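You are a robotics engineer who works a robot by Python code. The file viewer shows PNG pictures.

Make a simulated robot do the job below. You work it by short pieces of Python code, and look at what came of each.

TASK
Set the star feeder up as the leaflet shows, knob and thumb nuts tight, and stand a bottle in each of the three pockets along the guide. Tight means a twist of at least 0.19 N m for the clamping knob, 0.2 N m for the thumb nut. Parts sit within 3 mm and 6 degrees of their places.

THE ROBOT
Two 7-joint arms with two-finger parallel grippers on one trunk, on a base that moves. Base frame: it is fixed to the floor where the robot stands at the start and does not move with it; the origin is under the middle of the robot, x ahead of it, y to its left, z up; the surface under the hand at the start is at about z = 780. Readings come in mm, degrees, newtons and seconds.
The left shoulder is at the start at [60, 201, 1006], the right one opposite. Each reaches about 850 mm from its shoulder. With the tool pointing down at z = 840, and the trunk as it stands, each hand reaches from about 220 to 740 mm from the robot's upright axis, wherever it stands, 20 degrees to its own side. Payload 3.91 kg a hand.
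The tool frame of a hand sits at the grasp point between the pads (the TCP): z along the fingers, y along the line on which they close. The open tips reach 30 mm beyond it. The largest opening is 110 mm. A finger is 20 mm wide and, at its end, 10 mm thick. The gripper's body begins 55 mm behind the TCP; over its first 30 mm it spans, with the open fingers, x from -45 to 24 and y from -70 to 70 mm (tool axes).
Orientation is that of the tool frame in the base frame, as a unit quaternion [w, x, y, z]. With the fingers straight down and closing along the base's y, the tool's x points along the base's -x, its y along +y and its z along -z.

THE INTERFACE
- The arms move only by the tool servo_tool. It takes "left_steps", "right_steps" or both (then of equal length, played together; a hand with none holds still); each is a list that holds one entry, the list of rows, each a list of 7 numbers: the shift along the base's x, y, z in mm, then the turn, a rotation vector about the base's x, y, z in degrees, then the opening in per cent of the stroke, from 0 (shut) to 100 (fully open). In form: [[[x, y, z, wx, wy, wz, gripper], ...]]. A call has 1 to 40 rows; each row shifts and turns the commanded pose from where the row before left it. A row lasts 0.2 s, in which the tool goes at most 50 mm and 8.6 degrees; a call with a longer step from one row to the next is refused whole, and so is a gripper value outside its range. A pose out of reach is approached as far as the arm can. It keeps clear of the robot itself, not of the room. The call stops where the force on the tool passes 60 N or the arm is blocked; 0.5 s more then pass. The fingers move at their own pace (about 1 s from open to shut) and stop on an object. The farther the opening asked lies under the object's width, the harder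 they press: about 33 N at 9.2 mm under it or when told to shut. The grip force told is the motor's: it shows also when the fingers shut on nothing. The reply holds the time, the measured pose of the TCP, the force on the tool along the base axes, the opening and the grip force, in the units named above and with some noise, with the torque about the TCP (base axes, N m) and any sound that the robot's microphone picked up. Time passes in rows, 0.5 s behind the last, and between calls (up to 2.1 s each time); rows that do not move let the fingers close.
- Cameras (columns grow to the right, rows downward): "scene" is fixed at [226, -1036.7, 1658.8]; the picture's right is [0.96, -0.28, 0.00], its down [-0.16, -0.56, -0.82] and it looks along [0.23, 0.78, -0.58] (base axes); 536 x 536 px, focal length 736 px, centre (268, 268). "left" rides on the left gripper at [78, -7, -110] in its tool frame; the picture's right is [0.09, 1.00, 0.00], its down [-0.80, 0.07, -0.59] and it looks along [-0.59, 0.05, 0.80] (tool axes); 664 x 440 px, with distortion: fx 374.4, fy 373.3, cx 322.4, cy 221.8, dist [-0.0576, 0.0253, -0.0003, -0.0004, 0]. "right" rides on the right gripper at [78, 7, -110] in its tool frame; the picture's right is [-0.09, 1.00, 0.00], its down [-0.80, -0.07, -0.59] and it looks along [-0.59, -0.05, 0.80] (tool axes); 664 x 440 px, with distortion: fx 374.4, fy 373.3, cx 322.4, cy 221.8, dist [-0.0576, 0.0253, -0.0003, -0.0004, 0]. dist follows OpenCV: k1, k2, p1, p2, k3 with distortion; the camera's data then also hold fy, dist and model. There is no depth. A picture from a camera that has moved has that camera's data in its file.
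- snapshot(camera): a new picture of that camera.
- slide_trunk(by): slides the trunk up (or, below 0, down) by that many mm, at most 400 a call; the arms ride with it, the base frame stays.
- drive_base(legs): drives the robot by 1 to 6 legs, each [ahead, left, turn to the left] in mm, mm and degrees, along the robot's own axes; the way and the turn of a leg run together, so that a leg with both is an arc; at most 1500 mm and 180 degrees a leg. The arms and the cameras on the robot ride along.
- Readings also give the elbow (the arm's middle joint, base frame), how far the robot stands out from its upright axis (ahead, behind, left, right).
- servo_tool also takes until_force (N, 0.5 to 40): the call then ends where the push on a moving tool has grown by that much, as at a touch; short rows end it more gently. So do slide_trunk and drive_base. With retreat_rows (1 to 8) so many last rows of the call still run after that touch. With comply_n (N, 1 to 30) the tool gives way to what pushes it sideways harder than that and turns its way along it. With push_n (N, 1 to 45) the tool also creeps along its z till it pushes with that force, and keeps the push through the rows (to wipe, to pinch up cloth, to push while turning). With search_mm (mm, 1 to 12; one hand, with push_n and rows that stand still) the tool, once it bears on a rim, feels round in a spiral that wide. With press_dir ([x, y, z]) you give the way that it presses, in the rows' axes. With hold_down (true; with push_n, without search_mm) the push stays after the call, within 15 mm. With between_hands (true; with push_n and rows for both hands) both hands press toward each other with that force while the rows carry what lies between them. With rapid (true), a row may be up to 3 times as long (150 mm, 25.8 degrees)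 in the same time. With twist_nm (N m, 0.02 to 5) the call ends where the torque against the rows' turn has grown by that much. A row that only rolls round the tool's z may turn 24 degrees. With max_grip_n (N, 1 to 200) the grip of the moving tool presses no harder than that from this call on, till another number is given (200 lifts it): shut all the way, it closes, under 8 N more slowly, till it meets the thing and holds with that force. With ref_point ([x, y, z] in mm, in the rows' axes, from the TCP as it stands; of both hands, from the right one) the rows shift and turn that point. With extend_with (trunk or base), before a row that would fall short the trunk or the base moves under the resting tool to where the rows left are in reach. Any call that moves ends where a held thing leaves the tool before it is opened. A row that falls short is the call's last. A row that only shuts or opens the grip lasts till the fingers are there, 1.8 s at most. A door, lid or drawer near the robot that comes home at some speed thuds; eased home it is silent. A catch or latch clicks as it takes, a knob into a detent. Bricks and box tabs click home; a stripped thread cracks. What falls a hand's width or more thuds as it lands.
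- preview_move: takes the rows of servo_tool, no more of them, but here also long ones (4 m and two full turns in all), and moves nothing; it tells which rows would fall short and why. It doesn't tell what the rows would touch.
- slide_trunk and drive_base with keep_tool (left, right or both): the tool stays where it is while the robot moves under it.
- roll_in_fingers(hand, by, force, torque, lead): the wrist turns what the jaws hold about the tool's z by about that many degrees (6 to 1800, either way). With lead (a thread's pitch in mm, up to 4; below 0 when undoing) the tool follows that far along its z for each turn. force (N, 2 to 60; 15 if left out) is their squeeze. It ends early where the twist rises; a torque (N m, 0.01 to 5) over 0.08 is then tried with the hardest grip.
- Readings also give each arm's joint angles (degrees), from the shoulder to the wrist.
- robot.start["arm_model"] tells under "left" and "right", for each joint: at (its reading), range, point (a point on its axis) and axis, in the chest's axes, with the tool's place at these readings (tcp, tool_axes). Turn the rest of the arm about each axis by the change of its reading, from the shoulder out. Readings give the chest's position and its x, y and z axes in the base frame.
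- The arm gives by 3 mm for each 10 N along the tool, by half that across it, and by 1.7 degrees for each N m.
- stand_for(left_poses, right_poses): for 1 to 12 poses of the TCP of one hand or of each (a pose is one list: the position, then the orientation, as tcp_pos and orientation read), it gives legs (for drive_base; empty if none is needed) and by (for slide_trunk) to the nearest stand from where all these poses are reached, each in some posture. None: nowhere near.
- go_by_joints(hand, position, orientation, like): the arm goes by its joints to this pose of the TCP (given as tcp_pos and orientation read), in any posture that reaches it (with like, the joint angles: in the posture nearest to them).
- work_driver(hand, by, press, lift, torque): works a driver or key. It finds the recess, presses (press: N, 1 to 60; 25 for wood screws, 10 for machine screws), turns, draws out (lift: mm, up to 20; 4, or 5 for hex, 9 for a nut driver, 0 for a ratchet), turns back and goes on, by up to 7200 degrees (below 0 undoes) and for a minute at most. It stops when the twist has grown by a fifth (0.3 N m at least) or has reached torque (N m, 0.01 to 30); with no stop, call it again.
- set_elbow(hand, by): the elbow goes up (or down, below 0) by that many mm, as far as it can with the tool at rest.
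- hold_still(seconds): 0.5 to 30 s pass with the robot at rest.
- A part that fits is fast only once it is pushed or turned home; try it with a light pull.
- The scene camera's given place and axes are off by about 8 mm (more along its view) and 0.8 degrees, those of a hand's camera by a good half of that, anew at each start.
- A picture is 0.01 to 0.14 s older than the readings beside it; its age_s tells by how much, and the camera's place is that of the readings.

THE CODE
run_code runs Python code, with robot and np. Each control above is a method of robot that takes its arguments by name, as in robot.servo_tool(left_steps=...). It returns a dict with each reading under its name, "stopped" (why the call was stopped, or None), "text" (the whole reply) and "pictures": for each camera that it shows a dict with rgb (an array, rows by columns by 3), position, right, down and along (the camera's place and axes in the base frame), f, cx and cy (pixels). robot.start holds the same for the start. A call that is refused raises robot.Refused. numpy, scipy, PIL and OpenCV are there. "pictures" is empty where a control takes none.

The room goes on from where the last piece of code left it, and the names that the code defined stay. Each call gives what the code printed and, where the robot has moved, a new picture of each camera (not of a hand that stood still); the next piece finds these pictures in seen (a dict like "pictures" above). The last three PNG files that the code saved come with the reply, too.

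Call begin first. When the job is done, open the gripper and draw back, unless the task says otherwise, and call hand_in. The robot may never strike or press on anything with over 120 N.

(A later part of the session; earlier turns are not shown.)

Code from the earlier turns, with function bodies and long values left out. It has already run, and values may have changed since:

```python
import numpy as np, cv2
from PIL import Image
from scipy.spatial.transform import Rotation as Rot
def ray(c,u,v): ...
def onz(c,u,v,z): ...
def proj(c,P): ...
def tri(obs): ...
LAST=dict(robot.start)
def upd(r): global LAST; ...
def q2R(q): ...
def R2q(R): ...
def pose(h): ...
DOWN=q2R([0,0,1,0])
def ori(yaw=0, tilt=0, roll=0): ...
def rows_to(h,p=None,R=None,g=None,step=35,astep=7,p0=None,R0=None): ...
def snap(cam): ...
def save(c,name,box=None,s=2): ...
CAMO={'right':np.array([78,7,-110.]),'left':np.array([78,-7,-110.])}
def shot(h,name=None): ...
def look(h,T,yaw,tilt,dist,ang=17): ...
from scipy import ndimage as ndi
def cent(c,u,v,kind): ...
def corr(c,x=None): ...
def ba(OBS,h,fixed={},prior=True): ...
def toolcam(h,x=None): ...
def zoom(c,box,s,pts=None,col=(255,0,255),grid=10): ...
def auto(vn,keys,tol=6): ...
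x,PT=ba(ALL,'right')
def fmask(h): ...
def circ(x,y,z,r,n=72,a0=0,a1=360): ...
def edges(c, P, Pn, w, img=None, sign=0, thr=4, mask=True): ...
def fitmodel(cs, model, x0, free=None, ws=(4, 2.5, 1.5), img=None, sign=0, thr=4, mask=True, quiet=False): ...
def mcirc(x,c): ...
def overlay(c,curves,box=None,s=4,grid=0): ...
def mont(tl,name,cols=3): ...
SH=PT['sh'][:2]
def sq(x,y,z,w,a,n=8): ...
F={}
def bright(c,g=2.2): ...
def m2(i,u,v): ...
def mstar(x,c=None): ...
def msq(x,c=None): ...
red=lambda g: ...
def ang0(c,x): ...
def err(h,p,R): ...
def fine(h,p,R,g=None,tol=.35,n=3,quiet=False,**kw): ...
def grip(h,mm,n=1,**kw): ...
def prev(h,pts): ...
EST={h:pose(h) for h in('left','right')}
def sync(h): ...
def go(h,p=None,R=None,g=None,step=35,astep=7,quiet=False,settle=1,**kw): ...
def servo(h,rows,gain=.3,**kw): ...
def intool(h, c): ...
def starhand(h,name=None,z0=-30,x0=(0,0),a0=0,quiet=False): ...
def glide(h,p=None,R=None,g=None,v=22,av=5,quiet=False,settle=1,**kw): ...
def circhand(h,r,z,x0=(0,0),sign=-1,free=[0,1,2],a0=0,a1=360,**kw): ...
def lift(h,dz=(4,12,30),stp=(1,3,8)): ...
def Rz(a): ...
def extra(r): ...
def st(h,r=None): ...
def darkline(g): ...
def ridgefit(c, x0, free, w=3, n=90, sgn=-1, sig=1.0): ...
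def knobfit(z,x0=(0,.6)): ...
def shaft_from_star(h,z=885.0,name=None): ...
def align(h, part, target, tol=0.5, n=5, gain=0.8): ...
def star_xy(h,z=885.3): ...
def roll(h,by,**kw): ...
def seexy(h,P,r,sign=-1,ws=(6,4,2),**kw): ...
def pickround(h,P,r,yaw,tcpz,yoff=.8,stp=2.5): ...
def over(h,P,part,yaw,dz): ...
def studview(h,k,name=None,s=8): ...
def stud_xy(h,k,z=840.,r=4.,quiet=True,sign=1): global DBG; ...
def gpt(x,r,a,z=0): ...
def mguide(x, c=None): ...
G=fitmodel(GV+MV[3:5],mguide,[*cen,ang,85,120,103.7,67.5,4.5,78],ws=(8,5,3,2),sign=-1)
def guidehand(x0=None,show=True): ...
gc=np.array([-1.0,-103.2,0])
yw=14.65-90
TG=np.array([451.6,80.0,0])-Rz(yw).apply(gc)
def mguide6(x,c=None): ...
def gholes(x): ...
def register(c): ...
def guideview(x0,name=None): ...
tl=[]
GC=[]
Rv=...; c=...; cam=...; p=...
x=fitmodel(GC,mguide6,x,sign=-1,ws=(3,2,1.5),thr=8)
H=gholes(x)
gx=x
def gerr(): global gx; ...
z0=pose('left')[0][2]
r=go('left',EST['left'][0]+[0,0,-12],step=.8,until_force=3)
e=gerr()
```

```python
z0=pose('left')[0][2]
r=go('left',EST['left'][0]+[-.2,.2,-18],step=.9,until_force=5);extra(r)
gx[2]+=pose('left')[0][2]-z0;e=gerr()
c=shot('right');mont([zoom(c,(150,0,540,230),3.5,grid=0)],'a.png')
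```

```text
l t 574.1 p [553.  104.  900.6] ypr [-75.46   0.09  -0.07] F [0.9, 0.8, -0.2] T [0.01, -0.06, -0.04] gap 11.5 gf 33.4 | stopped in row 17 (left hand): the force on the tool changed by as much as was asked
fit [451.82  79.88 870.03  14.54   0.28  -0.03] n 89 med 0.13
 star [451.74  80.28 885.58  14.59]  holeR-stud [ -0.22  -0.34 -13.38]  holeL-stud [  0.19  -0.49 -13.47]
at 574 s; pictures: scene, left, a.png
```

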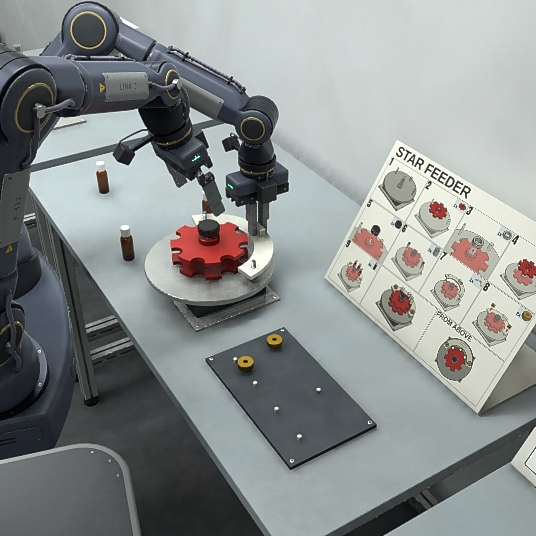

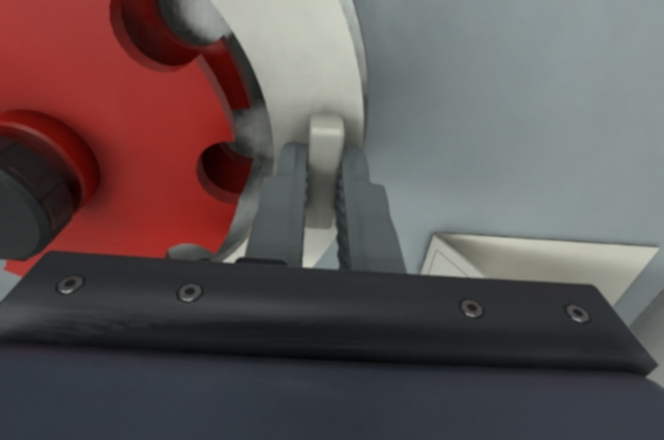

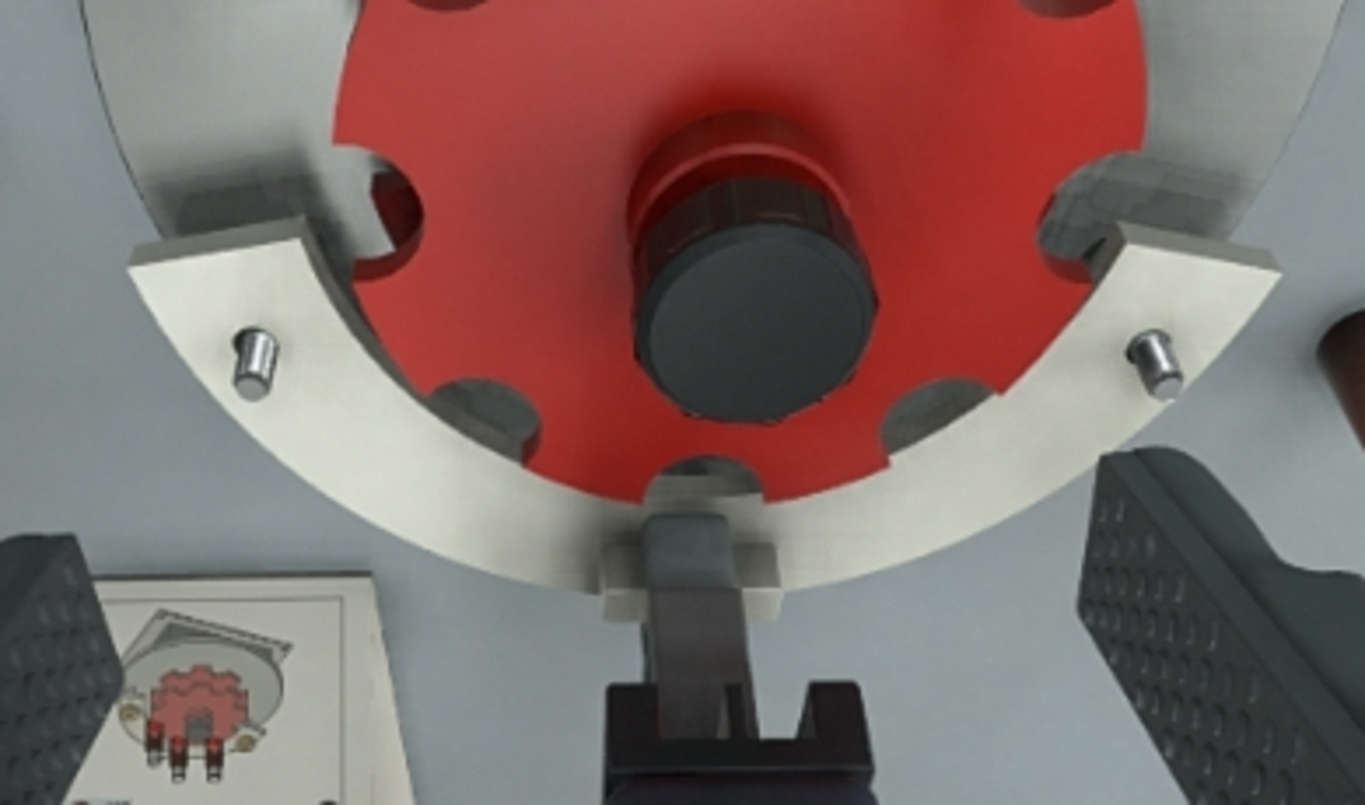

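```python
grip('left',22,n=2)
glide('right',[400,-60,1020],ori(10,10),v=30)
glide('left',EST['left'][0]+[0,0,90],v=15)
glide('left',[480,420,1020],ori(0),v=30,av=8,g=100)
glide('right',[452,-170,940],ori(-50),g=36,v=30,av=8)
glide('right',[452.3,-170,858],ori(-50))
NU=pickround('right',F['n1'],13.0,-50,823)
```

```text
l t 575.0 p [550.7 103.4 899.7] ypr [-75.46   0.02  -0.16] F [0.9, 0.1, -0.7] T [0.0, -0.01, -0.02] gap 22.4 gf 0.1 
r t 576.9 p [ 401.2  -60.  1021.7] ypr [10.14 -9.91  0.04] F [-0.5, 0.1, -0.6] T [0.0, -0.01, -0.01] gap 109.9 gf 0.0 
l t 579.3 p [553.4 104.4 991.9] ypr [-75.46   0.02  -0.16] F [0.2, -0.6, 0.3] T [-0.02, 0.01, -0.02] gap 22.4 gf 0.0 
l t 584.0 p [ 480.7  419.4 1019.5] ypr [-0.11 -0.   -0.11] F [0.9, 0.0, 0.1] T [0.01, 0.01, -0.01] gap 109.4 gf 0.2 
r t 586.8 p [ 451.3 -170.2  940.3] ypr [-49.9   -0.15  -0.06] F [-0.1, -0.7, -0.6] T [-0.01, 0.02, 0.01] gap 40.0 gf 0.1 
r t 589.1 p [ 452.4 -169.3  858.2] ypr [-49.9   -0.15  -0.06] F [-0.3, 0.2, -0.6] T [0.03, 0.01, -0.03] gap 40.0 gf 0.1 
fit [ 451.98 -168.8   802.94   13.43] n 70 med 0.2
r t 591.7 p [ 451.  -169.3  823.4] ypr [-49.9   -0.26  -0.01] F [-0.8, 0.0, -0.4] T [0.02, 0.02, 0.01] gap 40.0 gf 0.1 
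  err [ 0.48 -0.03]
fit [ 452.13 -168.88  802.94   13.35] n 72 med 0.16
r t 593.1 p [ 451.2 -170.4  822.5] ypr [-49.9   -0.15  -0.06] F [0.6, -0.1, -0.1] T [-0.02, -0.01, 0.01] gap 25.6 gf 33.5 
r t 594.7 p [ 451.2 -169.2  826.9] ypr [-49.9   -0.15  -0.06] F [0.8, 0.3, -1.1] T [-0.03, 0.0, -0.01] gap 25.6 gf 32.8 
r t 596.0 p [ 450.6 -169.9  839.3] ypr [-49.9   -0.15  -0.06] F [1.0, -0.8, -0.8] T [-0.01, -0.03, -0.02] gap 25.6 gf 32.6 
r t 597.4 p [ 449.8 -171.2  869.5] ypr [-49.9   -0.15  -0.06] F [0.0, 0.7, -0.1] T [0.02, 0.0, 0.0] gap 25.6 gf 32.6 
fit [ -1.59   1.02 -20.46  12.38] n 25 med 0.22
at 597 s; pictures: scene, right, left, a.png
```

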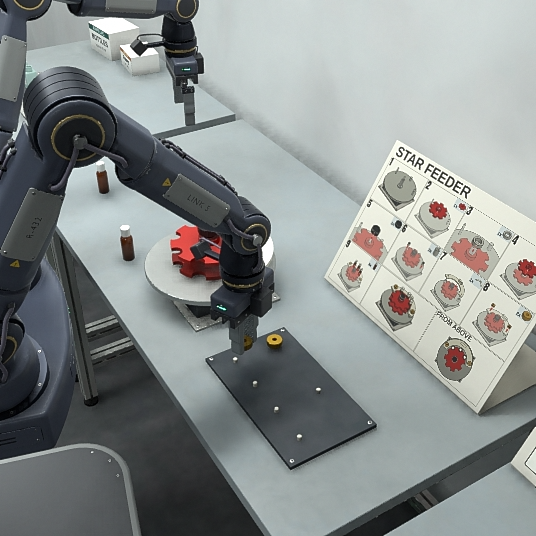

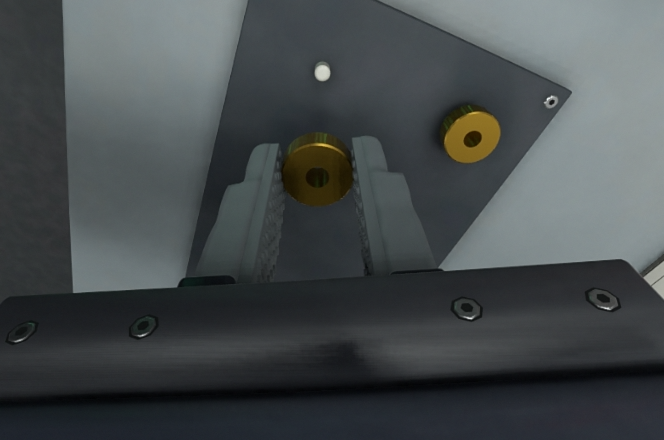

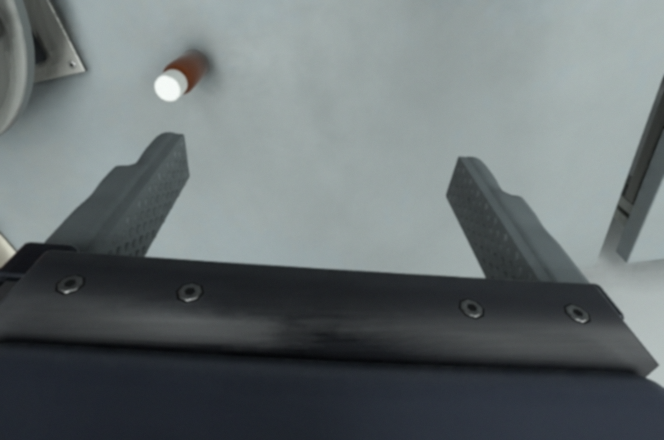

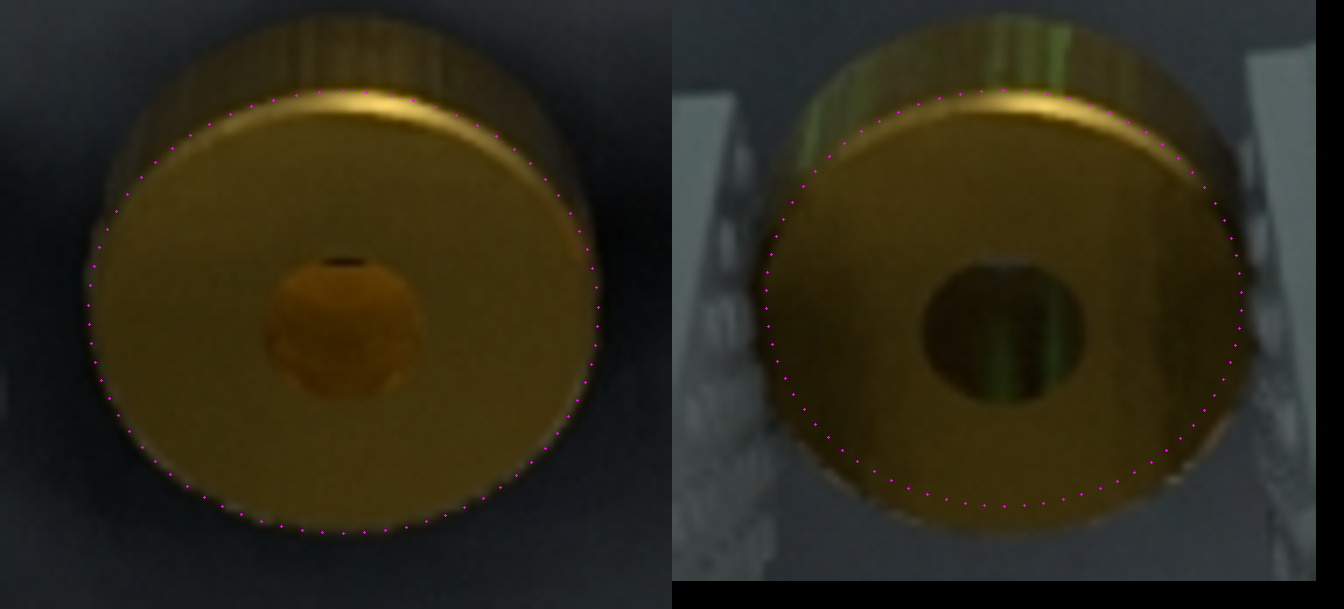

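```python
c,x=circhand('right',4.2,-19.8,x0=(-.3,.9),sign=1,free=[0,1,3],thr=1.5);t0=overlay(c,[circ(*x)],s=7)
part=np.array([x[0],x[1],-35.]);yw=-50
glide('right',[470,-130,950],ori(yw))
glide('right',over('right',PT['stR'],part,yw,36),ori(yw),settle=2)
c,xs=register(corr(shot('right')));print(xs)
P=PT['stR'];u,v=proj(c,P)[0].astype(int)
t=overlay(c,[circ(*P,3.3,24),circ(*P[:2],870,4.4,24)],box=(u-35,v-40,u+35,v+40),s=8,grid=10)
mont([t0,t],'a.png')
```

```text
fit [ -0.48   0.94 -19.8    4.28] n 72 med 0.13
r t 599.3 p [ 469.8 -130.2  950.4] ypr [-49.9   -0.15  -0.06] F [0.0, 0.1, -0.4] T [-0.04, -0.05, 0.0] gap 25.6 gf 32.6 
r t 601.8 p [512.3  -2.2 954.6] ypr [-49.95   0.1    0.21] F [0.3, 0.0, -0.8] T [-0.01, 0.02, 0.02] gap 25.6 gf 33.0 
[450.39  80.29 886.28  72.21  69.54  13.05  14.61]
at 602 s; pictures: scene, right, a.png
```

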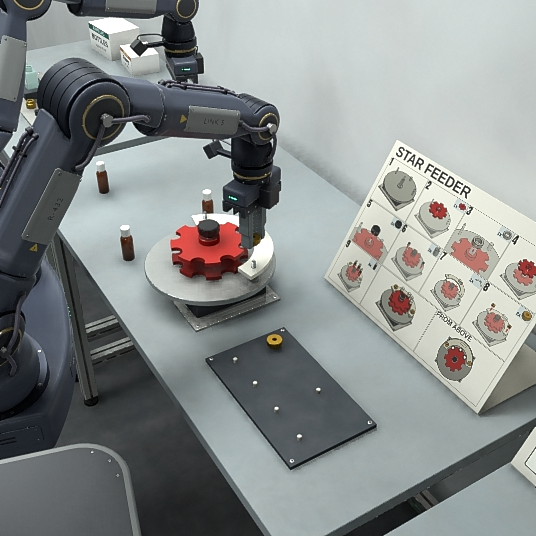

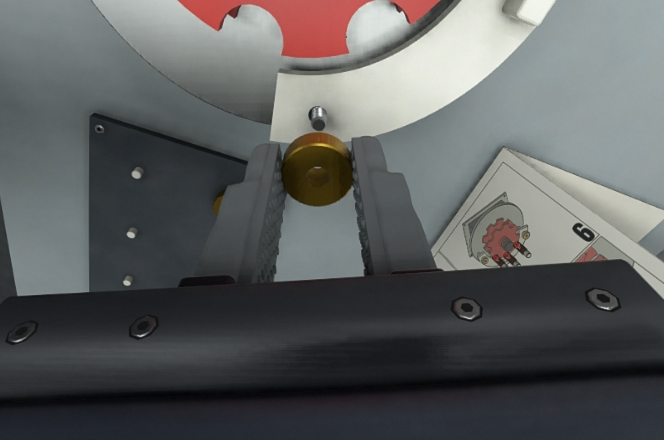

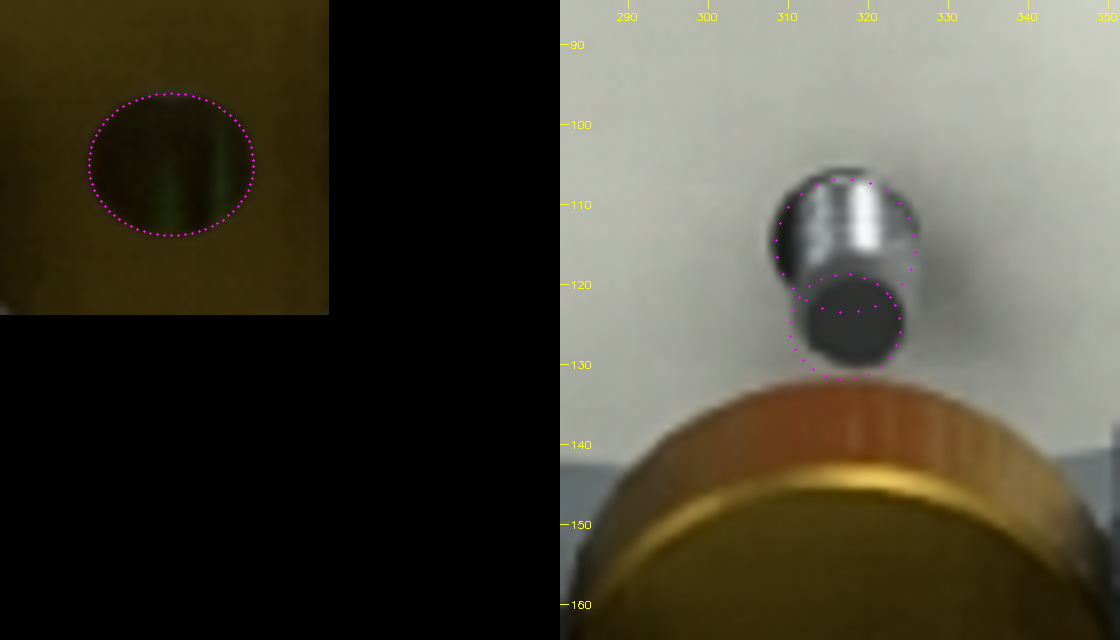

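```python
STR=onz(c,318.2,124.6,883.3);print(STR)
def unreg(xs,P): return Rz(xs[6]-14.65).apply(np.array(P)-[*SH,885.0])+xs[:3]
def via_star(P):
    c,xs=register(corr(shot('right')));return unreg(xs,P)[:2]
glide('right',over('right',PT['stR'],part,yw,5),ori(yw),settle=2)
align('right',part,lambda:via_star(STR),tol=.6,gain=.6)
r=go('right',EST['right'][0]+[0,0,-22],step=1,until_force=4);extra(r)
align('right',part,lambda:via_star(STR),n=1)
c=shot('right');mont([zoom(bright(c,1.5),(260,90,380,220),6,grid=0)],'a.png')
```

```text
[514.53  -1.87 883.3 ]
r t 603.1 p [514.8  -4.  922.3] ypr [-49.95   0.1    0.21] F [0.0, 0.1, -0.9] T [-0.03, 0.01, 0.01] gap 25.6 gf 33.3 
  err [-1.46  0.68]
  err [ 0.81 -1.52]
  err [-1.02 -1.24]
  err [-0.88  2.75]
  err [-0.74 -1.35]
r t 609.7 p [514.1  -3.  910. ] ypr [-49.95  -0.01   0.26] F [1.5, -1.1, -1.1] T [-0.03, -0.05, 0.04] gap 25.6 gf 32.9 | stopped in row 16 (right hand): the force on the tool changed by as much as was asked
  err [0.81 0.53]
at 610 s; pictures: scene, right, a.png
```

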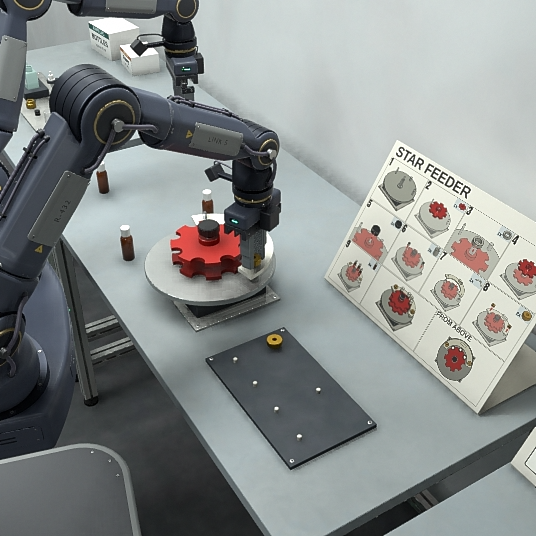

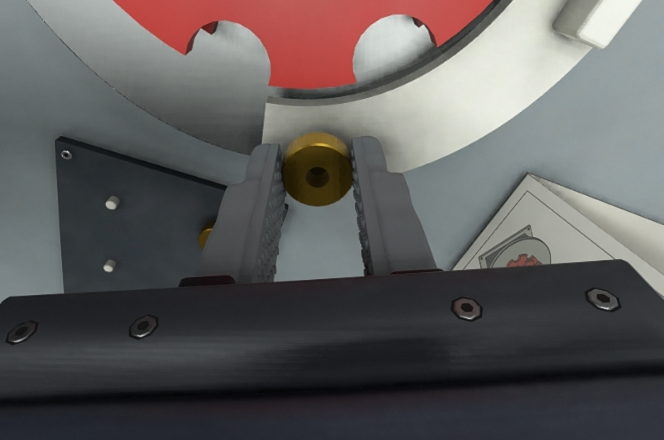

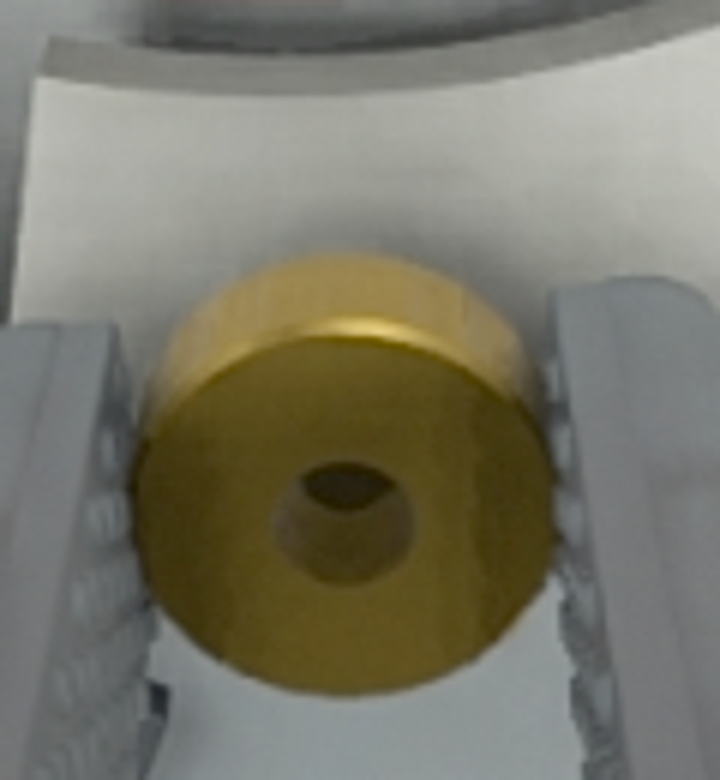

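```python
def yaw_of(h): return (pose(h)[1]*DOWN.inv()).as_euler('ZYX',degrees=True)[0]
def stroke(h,yend,rate=10,tw=.13,push=3):
    d=(yaw_of(h)-yend)%360;n=int(np.ceil(d/rate))
    r=servo(h,[[0]*7]+[[0,0,0,0,0,-d/n,0]]*n,push_n=push,twist_nm=tw);st(h);extra(r);return r
def reset(h,xy,z,y0,op=33):
    servo(h,[[0]*6+[op/1.1]]*2)
    p,R=EST[h];d=(y0-yaw_of(h))%360;n=int(np.ceil(d/18))
    servo(h,[[0,0,0,0,0,d/n,op/1.1]]*n)
    go(h,[*xy,z],ori(y0),settle=1,quiet=True)
    servo(h,[[0]*7]*3)
def screw(h,xy,y0,y1,nmax,zmin):
    tot=0
    for i in range(nmax):
        a=yaw_of(h);r=stroke(h,y1);tot+=(a-yaw_of(h))%360
        if r['stopped']: print('turned',tot);return True
        reset(h,xy,max(zmin,pose(h)[0][2]+.2),y0)
    print('turned',tot);return False
XY=np.array([514.4,-2.8])
done=screw('right',XY,40,-130,4,903.5)
```

```text
r t 612.1 p [514.5  -2.9 909.7] ypr [-130.2     0.01    0.26] F [2.0, -1.1, 1.6] T [-0.06, -0.03, 0.03] gap 25.6 gf 33.8 
r t 621.5 p [513.9  -2.8 907.6] ypr [-129.69   -0.16   -0.2 ] F [1.0, -1.6, 2.2] T [0.04, -0.04, 0.03] gap 26.0 gf 32.5 
r t 631.1 p [514.6  -3.2 908.4] ypr [-130.46    0.36    0.04] F [1.5, 1.6, 3.2] T [0.01, -0.01, 0.01] gap 25.9 gf 33.1 
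r t 640.9 p [515.2  -2.7 906.3] ypr [-130.46   -0.1    -0.05] F [1.8, 1.3, 2.9] T [0.14, 0.02, 0.05] gap 26.0 gf 33.0 
turned 591.1752898311233
at 646 s; pictures: scene, right
```

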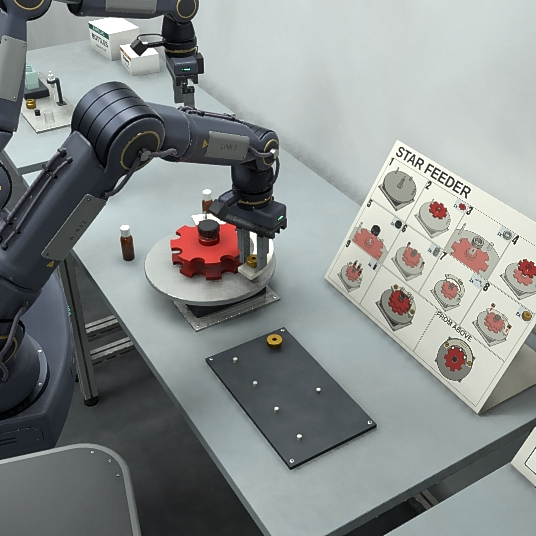

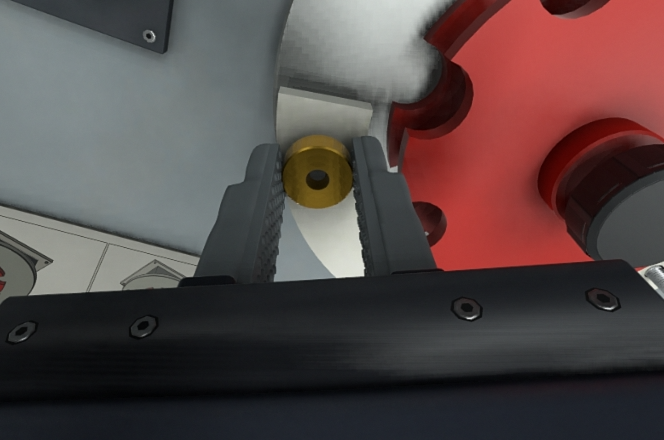

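```python
done=screw('right',XY,40,-130,7,903.5)
c=shot('right');mont([zoom(bright(c,1.5),(260,90,380,220),6,grid=0)],'a.png')
```

```text
r t 650.3 p [515.2  -1.8 906.3] ypr [-129.69    0.41    0.19] F [5.1, 0.9, 1.8] T [0.05, -0.05, 0.02] gap 26.3 gf 32.8 
r t 660.4 p [515.5  -1.8 904.3] ypr [-130.1     0.21    0.1 ] F [6.0, 4.8, 2.9] T [0.2, 0.04, 0.04] gap 25.8 gf 33.0 
r t 670.6 p [513.7  -3.  902.9] ypr [-130.2    -0.26    0.01] F [-3.9, -0.9, 3.1] T [-0.04, 0.0, 0.04] gap 25.7 gf 33.1 
r t 680.5 p [514.4  -2.2 902.8] ypr [-129.95    0.26   -0.01] F [-3.4, 0.9, 2.8] T [-0.03, -0.07, 0.05] gap 26.2 gf 33.4 
r t 690.9 p [513.7  -2.8 903. ] ypr [-129.95   -0.2     0.16] F [1.6, -2.1, 2.6] T [0.02, 0.02, 0.11] gap 25.8 gf 33.6 
r t 698.1 p [515.   -2.6 901. ] ypr [ 6.31  0.24 -0.22] F [1.2, -0.8, 0.3] T [0.01, -0.05, -0.09] gap 25.7 gf 33.3 | stopped in row 5 (right hand): the torque grew by the amount asked
turned 883.6034826218066
at 698 s; pictures: scene, right, a.png
```

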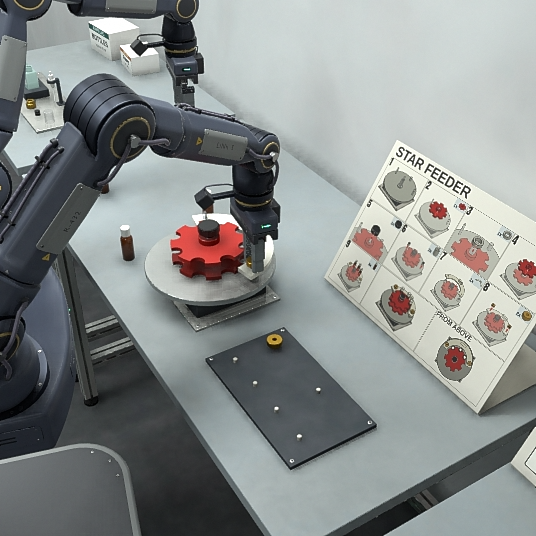

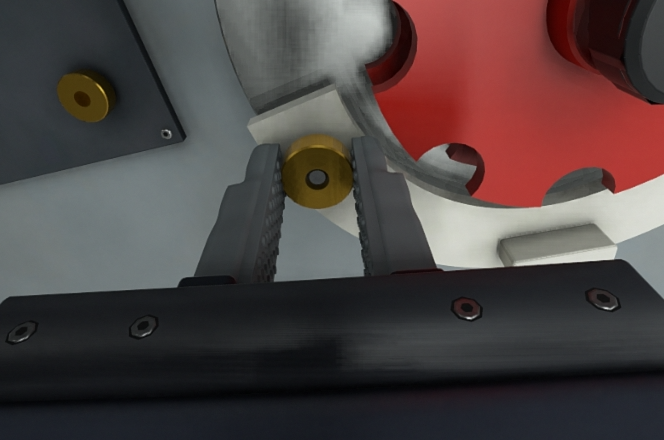

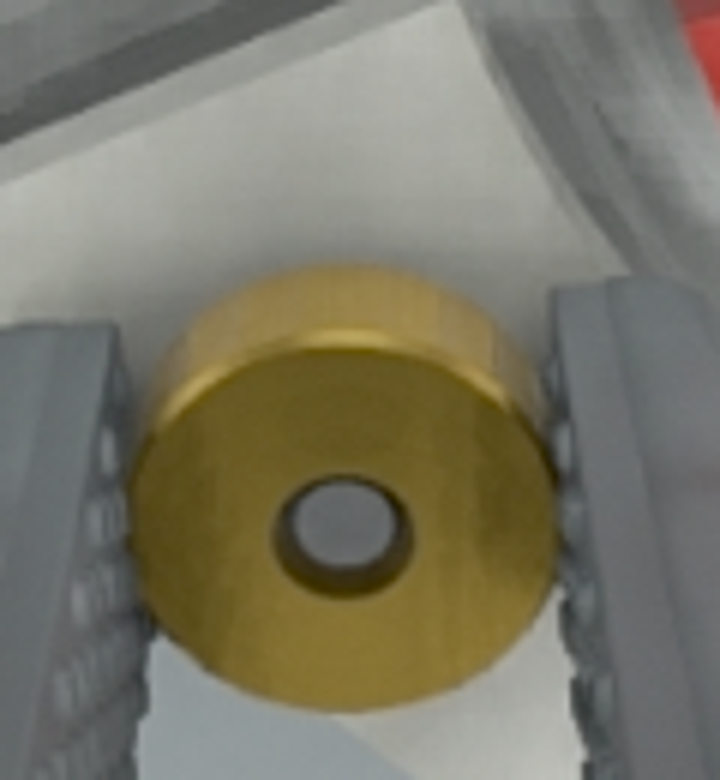

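```python
def tighten(h,goal=.33,nmax=25):
    for i in range(nmax):
        r=servo(h,[[0,0,0,0,0,-(2.5 if i==0 or T<.22 else 1.2) if i else -1,0],[0]*7,[0]*7],gain=0)
        T=r[h+'_ft_torque'][2];print(round(yaw_of(h),1),T,r[h+'_contact_force'],end=' ; ');extra(r)
        if T>=goal:break
    print()
grip('right',33,n=2)
go('right',[*XY,905],ori(-5),settle=2)
grip('right',0,n=4)
tighten('right')
```

```text
r t 699.1 p [514.6  -2.2 901.3] ypr [ 6.54  0.24 -0.22] F [-0.4, 0.0, -0.1] T [0.01, 0.01, 0.02] gap 32.5 gf 0.0 
r t 700.1 p [514.9  -3.2 906.3] ypr [-4.59 -0.34  0.01] F [0.0, 0.0, -0.1] T [0.0, 0.01, 0.03] gap 32.5 gf 0.1 
r t 701.5 p [514.7  -2.8 906.6] ypr [-4.59 -0.23  0.01] F [0.5, 1.4, -0.8] T [-0.04, 0.03, 0.0] gap 26.3 gf 32.9 
-5.3 0.08 [3.1, 1.9, -0.8] ; -7.8 0.12 [1.1, -0.8, 2.4] ; -10.3 0.19 [2.2, 0.6, 3.0] ; -12.7 0.08 [0.8, 0.6, 2.8] ; -15.2 0.13 [1.1, -0.4, 0.2] ; -17.5 0.16 [2.3, 0.4, 2.1] ; -20.5 0.15 [-0.5, 0.5, 2.1] ; -23.1 0.06 [-0.5, 1.5, 0.3] ; -25.4 0.14 [0.0, -0.1, 3.4] ; -27.9 0.13 [1.0, -0.5, 2.9] ; -30.3 0.14 [0.2, 0.0, 2.4] ; -32.6 0.19 [1.0, -1.3, 2.9] ; -35.0 0.21 [-1.8, 0.1, 2.3] ; -38.2 0.15 [-2.3, -0.4, -0.1] ; -40.3 0.14 [-0.2, -1.3, 2.0] ; -42.7 0.17 [1.2, -1.0, 0.1] ; -45.5 0.15 [-1.0, -1.6, 2.1] ; -47.8 0.16 [-1.2, -1.1, 0.2] ; -50.2 0.15 [-2.2, -0.9, -0.8] ; -53.1 0.22 [-0.1, -1.1, 0.0] ; -53.7 0.15 [0.2, -0.8, 0.0] ; -56.6 0.2 [2.2, 1.5, -0.6] ; -58.8 0.16 [1.1, -0.4, 0.6] ; -61.6 0.2 [1.3, -0.5, 0.2] ; -63.9 0.19 [0.6, -0.1, -0.2] ;
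at 719 s; pictures: scene, right
```

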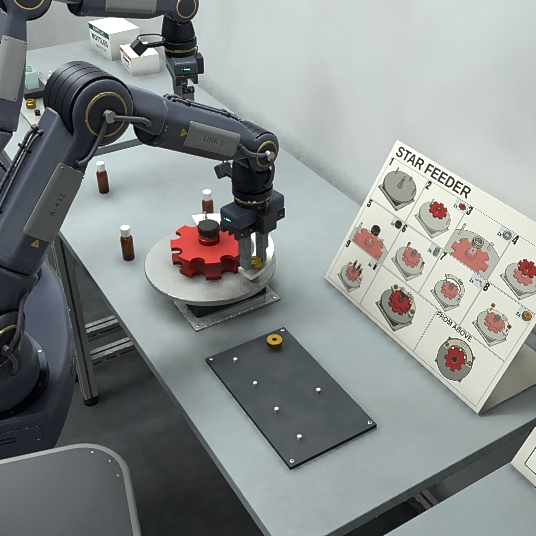

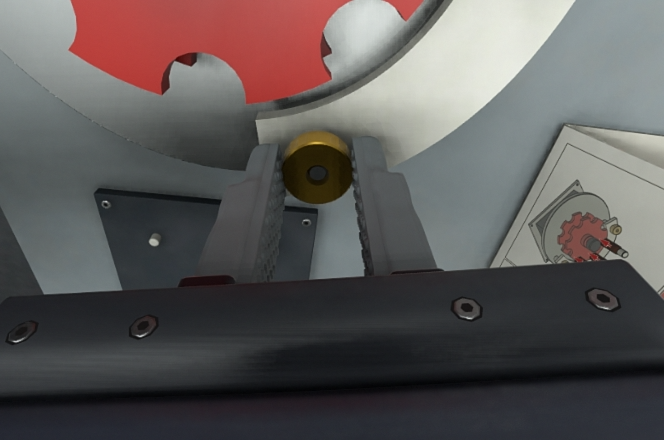

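```python
def tighten2(h,goal=.33,nmax=12,d=5):
    for i in range(nmax):
        r=servo(h,[[0,0,0,0,0,-d/2,0]]*2,gain=0)
        T=r[h+'_ft_torque'][2];print(round(yaw_of(h),1),T,r[h+'_contact_force'],end=' ; ');extra(r)
        if T>=goal:break
    print();return T
c0=shot('right')
T=tighten2('right',nmax=13)
c=shot('right');mont([zoom(bright(q,1.5),(270,120,370,220),7,grid=0) for q in(c0,c)],'a.png')
```

```text
-68.9 0.19 [1.0, -0.3, 0.5] ; -74.2 0.14 [0.2, 1.9, 0.5] ; -78.8 0.18 [1.6, 1.6, 0.4] ; -84.0 0.19 [-0.3, 0.2, 0.6] ; -88.7 0.23 [1.3, -0.8, 0.5] ; -93.6 0.24 [1.7, 0.7, 0.9] ; -98.8 0.25 [1.1, -0.3, 1.6] ; -104.1 0.19 [0.7, -0.7, -0.8] ; -109.4 0.17 [2.5, -1.0, -0.1] ; -114.0 0.22 [2.0, -0.7, 0.1] ; -118.8 0.19 [1.9, 1.6, 0.5] ; -123.9 0.23 [1.6, -0.4, 1.4] ; -128.9 0.21 [1.4, -1.1, -0.1] ;
at 728 s; pictures: scene, right, a.png
```

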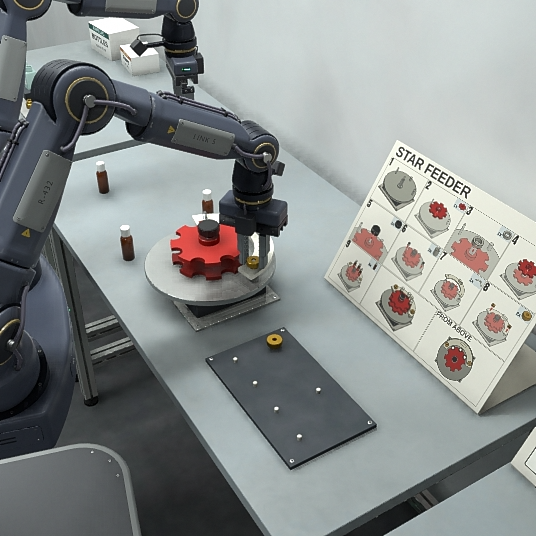

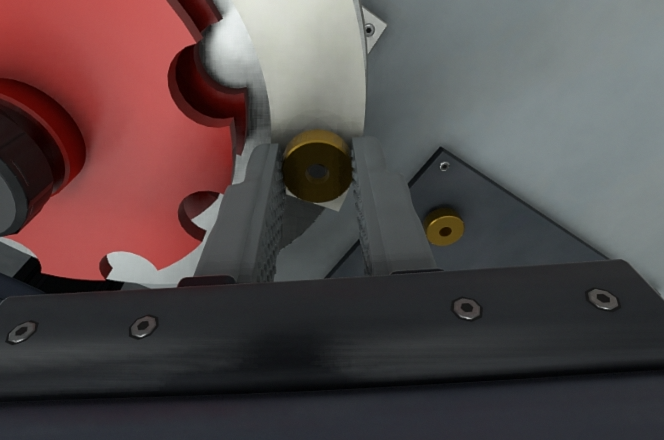

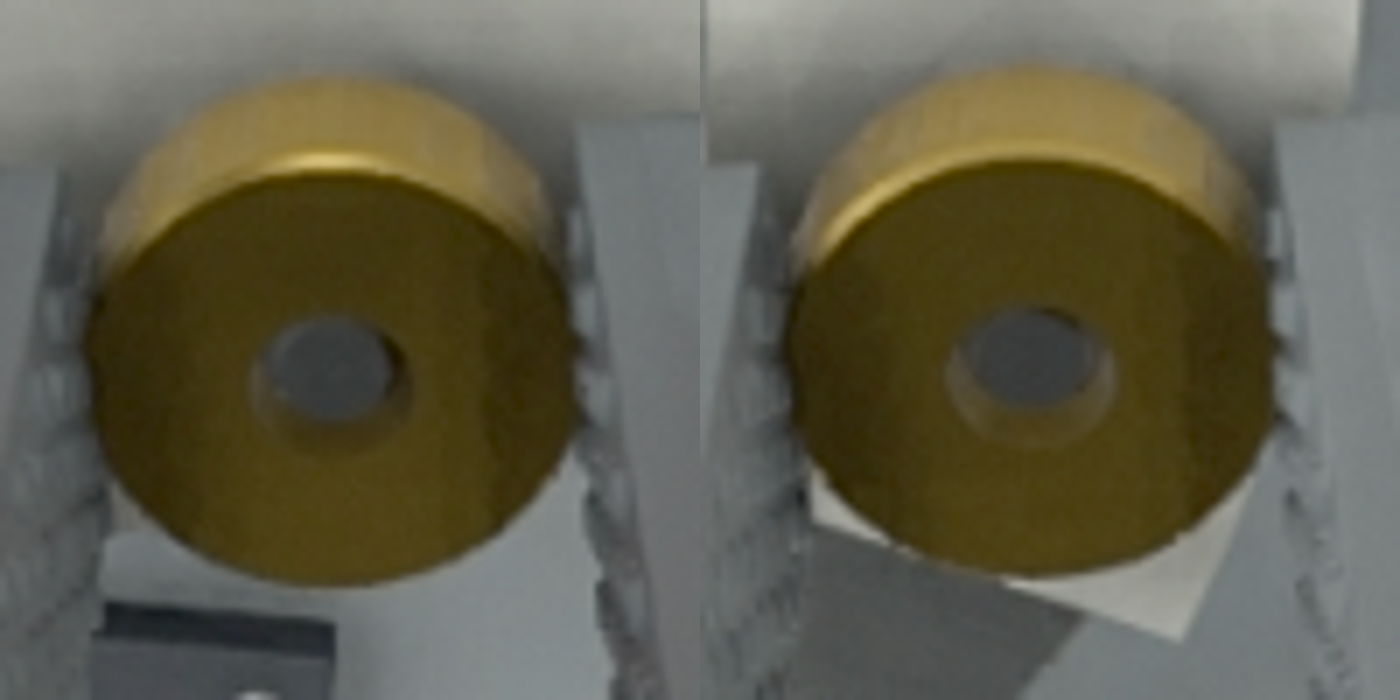

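```python
reset('right',XY,903.5,30);st('right')
T=tighten2('right',goal=.32,nmax=22,d=7);st('right')
```

```text
r t 733.1 p [514.7  -4.4 902.3] ypr [30.02 -0.03  0.11] F [-0.2, 0.4, 0.8] T [-0.01, 0.01, 0.03] gap 25.9 gf 33.0 
23.5 0.25 [0.0, -1.3, -0.1] ; 16.7 0.22 [0.9, -0.7, 0.6] ; 9.1 0.12 [0.8, 0.2, -0.2] ; 2.5 0.24 [0.3, -0.7, 0.4] ; -4.8 0.14 [0.2, -0.4, 0.5] ; -11.8 0.21 [-0.4, -1.1, -0.1] ; -18.8 0.17 [-0.1, -1.3, -0.4] ; -25.7 0.17 [0.4, -1.4, -0.6] ; -32.9 0.22 [1.2, -1.7, -0.3] ; -39.5 0.23 [-1.5, -0.2, -0.4] ; -46.7 0.25 [-0.1, -0.8, 0.0] ; -53.7 0.14 [1.2, -0.1, 0.1] ; -60.7 0.14 [0.2, 1.7, 1.8] ; -67.8 0.2 [0.5, -0.4, 3.7] ; -74.3 0.27 [-1.8, -0.6, 2.1] ; -81.7 0.2 [0.2, -0.9, 2.1] ; -88.5 0.22 [1.2, 0.1, -0.6] ; -95.7 0.22 [0.1, -0.1, 0.1] ; -102.5 0.22 [-1.2, 0.3, 1.9] ; -109.5 0.23 [-0.3, 0.3, -0.4] ; -116.6 0.18 [1.7, -0.4, 0.2] ; -123.9 0.18 [0.6, -0.1, 0.5] ; 
r t 749.2 p [513.9  -2.5 903.6] ypr [-123.9    -0.3    -0.16] F [0.6, -0.1, 0.5] T [-0.01, -0.02, 0.18] gap 25.7 gf 32.7
at 749 s; pictures: scene, right
```

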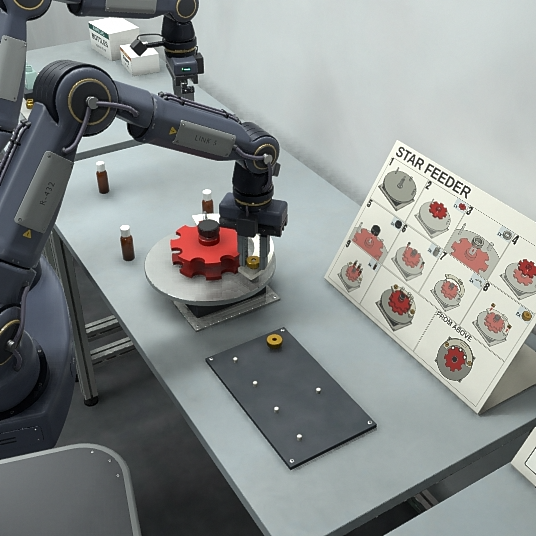

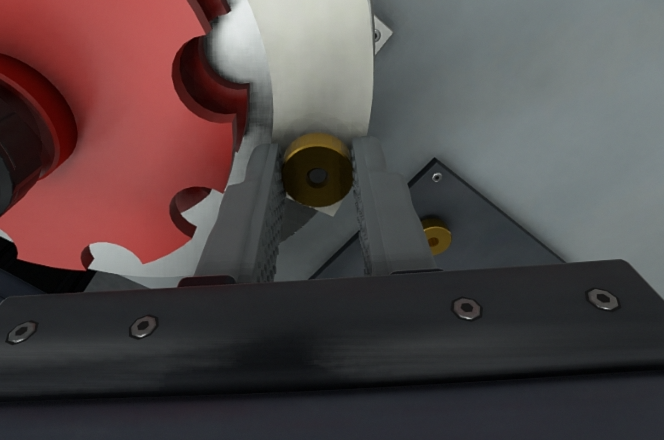

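```python
reset('right',XY,903.5,0);st('right')
c0=shot('right')
for tw in(.24,.28,.32,.36):
    y=yaw_of('right')
    r=servo('right',[[0,0,0,0,0,-1.5,0]]*14,twist_nm=tw);print(tw,'turned',round(y-yaw_of('right'),1));st('right');extra(r)
    if not r['stopped']:break
    grip('right',33,n=2);grip('right',0,n=3)
c=shot('right');mont([zoom(bright(q,1.5),(270,120,370,220),7,grid=0) for q in(c0,c)],'a.png')
```

```text
r t 753.7 p [515.5  -2.2 904.5] ypr [-0.23  0.11 -0.23] F [-0.1, -3.2, -0.3] T [-0.06, 0.03, 0.0] gap 26.2 gf 33.1 
0.24 turned 17.7
r t 758.5 p [515.3  -2.4 904.3] ypr [-17.95  -0.02  -0.11] F [1.0, -1.6, -0.2] T [0.04, -0.04, -0.09] gap 26.2 gf 33.2 | stopped in row 13 (right hand): the torque grew by the amount asked
r t 759.4 p [515.5  -1.8 904. ] ypr [-17.49   0.1   -0.13] F [0.5, -0.5, 0.2] T [0.0, 0.01, 0.0] gap 32.9 gf 0.0 
r t 760.6 p [515.1  -2.2 904.2] ypr [-17.38   0.06  -0.36] F [-0.9, -1.8, 0.4] T [-0.08, 0.04, 0.0] gap 25.9 gf 33.0 
0.28 turned 20.8
r t 764.9 p [515.2  -2.1 904.3] ypr [-38.17  -0.22  -0.29] F [0.6, -0.8, 0.3] T [0.02, -0.06, 0.2] gap 25.9 gf 33.6
at 765 s; pictures: scene, right, a.png
```

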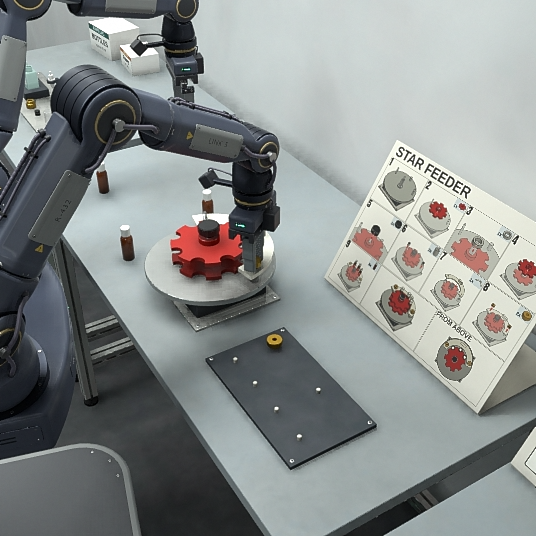

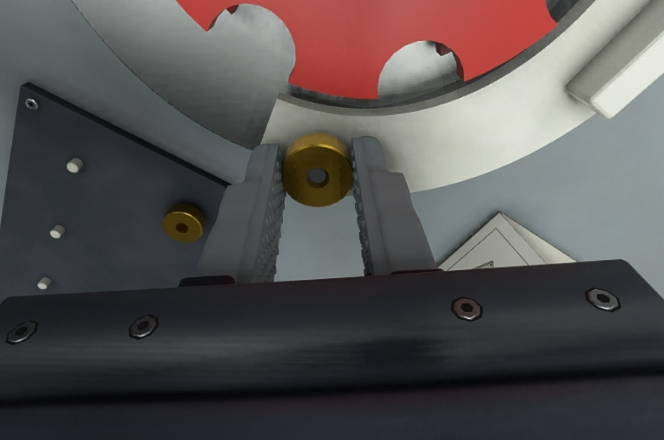

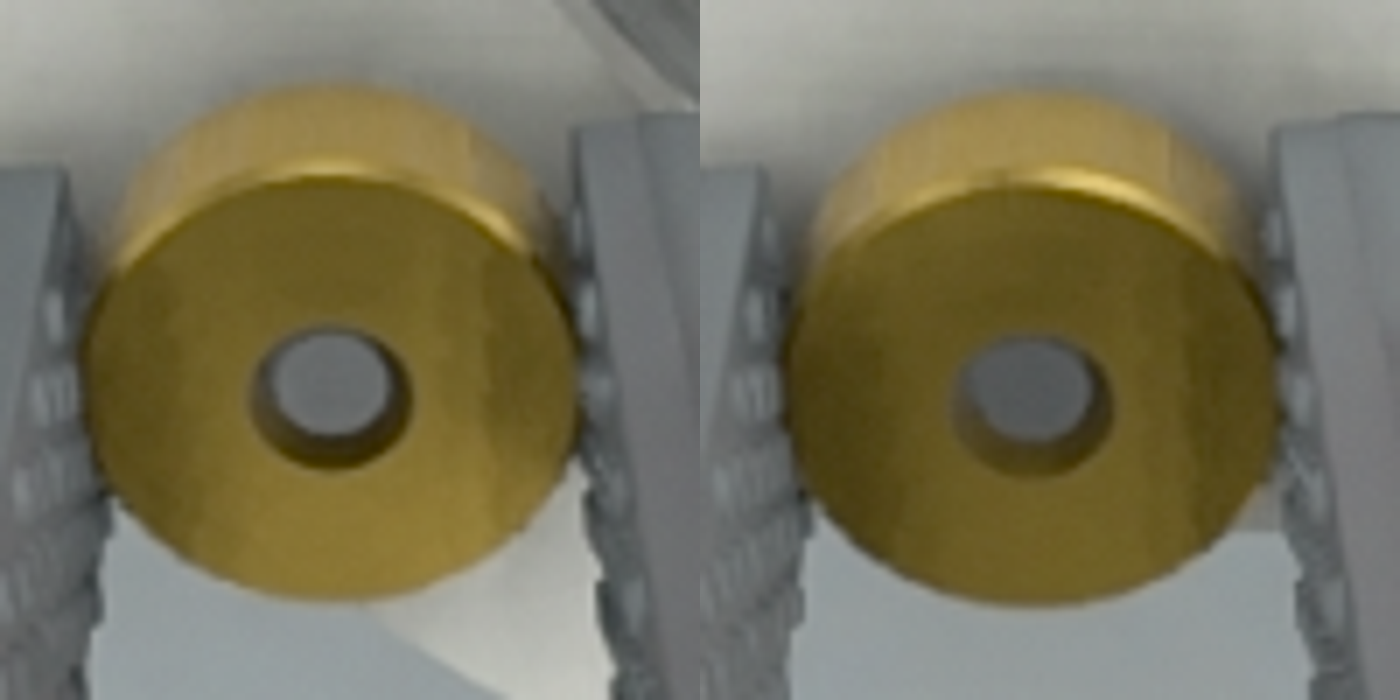

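```python
def avgshot(h,n=4):
    cs=[shot(h) for i in range(n)];c=dict(cs[0]);c['rgb']=np.mean([q['rgb'].astype(float) for q in cs],0);return c
def knurl(c,x):
    t=np.radians(np.arange(130,230,.25));out=0;g=c['rgb'].mean(2)
    zs=np.linspace(x[2]-2,x[2]-8,10)
    for z in zs:
        q=proj(c,np.stack([x[0]+13.2*np.cos(t),x[1]+13.2*np.sin(t),z+0*t],1));out=out+ndi.map_coordinates(g,[q[:,1],q[:,0]],order=3)
    out/=len(zs);return out-ndi.gaussian_filter1d(out,14)
import matplotlib;matplotlib.use('Agg');import matplotlib.pyplot as plt
```

```text
Traceback (most recent call last):
  File "code82", line 10, in <module>
    import matplotlib;matplotlib.use('Agg');import matplotlib.pyplot as plt
    ^^^^^^^^^^^^^^^^^
ModuleNotFoundError: No module named 'matplotlib'
at 765 s; pictures: none, as the robot has not moved
```

```python
strips=[];ys=[]
def nutstrip():
    c=intool('right',avgshot('right',3));c.pop('h')
    x=fitmodel([c],mcirc,[-.5,.9,-19,4.25],free=[0,1],sign=1,ws=(6,3,2),thr=1.5,quiet=True)
    return knurl(c,x),x,c
for i in range(9):
    s,x,c=nutstrip();strips.append(s);print(round(yaw_of('right'),1),x,LAST['right_ft_torque'][2],LAST['right_finger_gap'],np.std(s).round(2))
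    if i<8: servo('right',[[0,0,0,0,0,-1.5,0],[0]*7],gain=0)
A=np.clip(128+np.array(strips)*25,0,255).astype(np.uint8)
Image.fromarray(A).resize((1200,450),Image.NEAREST).save('a.png')
z=c['rgb'][125:160,280:355].mean(2);z=z-ndi.gaussian_filter(z,2.5)
Image.fromarray(np.clip(128+z*20,0,255).astype(np.uint8)).resize((1200,560),Image.BICUBIC).save('b.png')
```

```text
-38.2 [ -0.72   1.02 -19.     4.25] 0.2 25.9 1.22
-39.8 [ -1.02   1.05 -19.     4.25] 0.21 25.6 1.05
-41.0 [ -1.22   1.04 -19.     4.25] 0.17 25.6 1.07
-42.8 [ -1.18   1.03 -19.     4.25] 0.2 25.6 1.17
-43.9 [ -0.94   1.05 -19.     4.25] 0.17 25.6 1.25
-45.6 [ -0.65   1.05 -19.     4.25] 0.18 25.8 1.36
-47.3 [ -0.73   1.03 -19.     4.25] 0.18 25.8 1.55
-48.6 [ -0.94   1.03 -19.     4.25] 0.2 25.8 1.34
-50.1 [ -0.87   1.05 -19.     4.25] 0.21 25.8 1.47
at 769 s; pictures: scene, right, a.png, b.png
```

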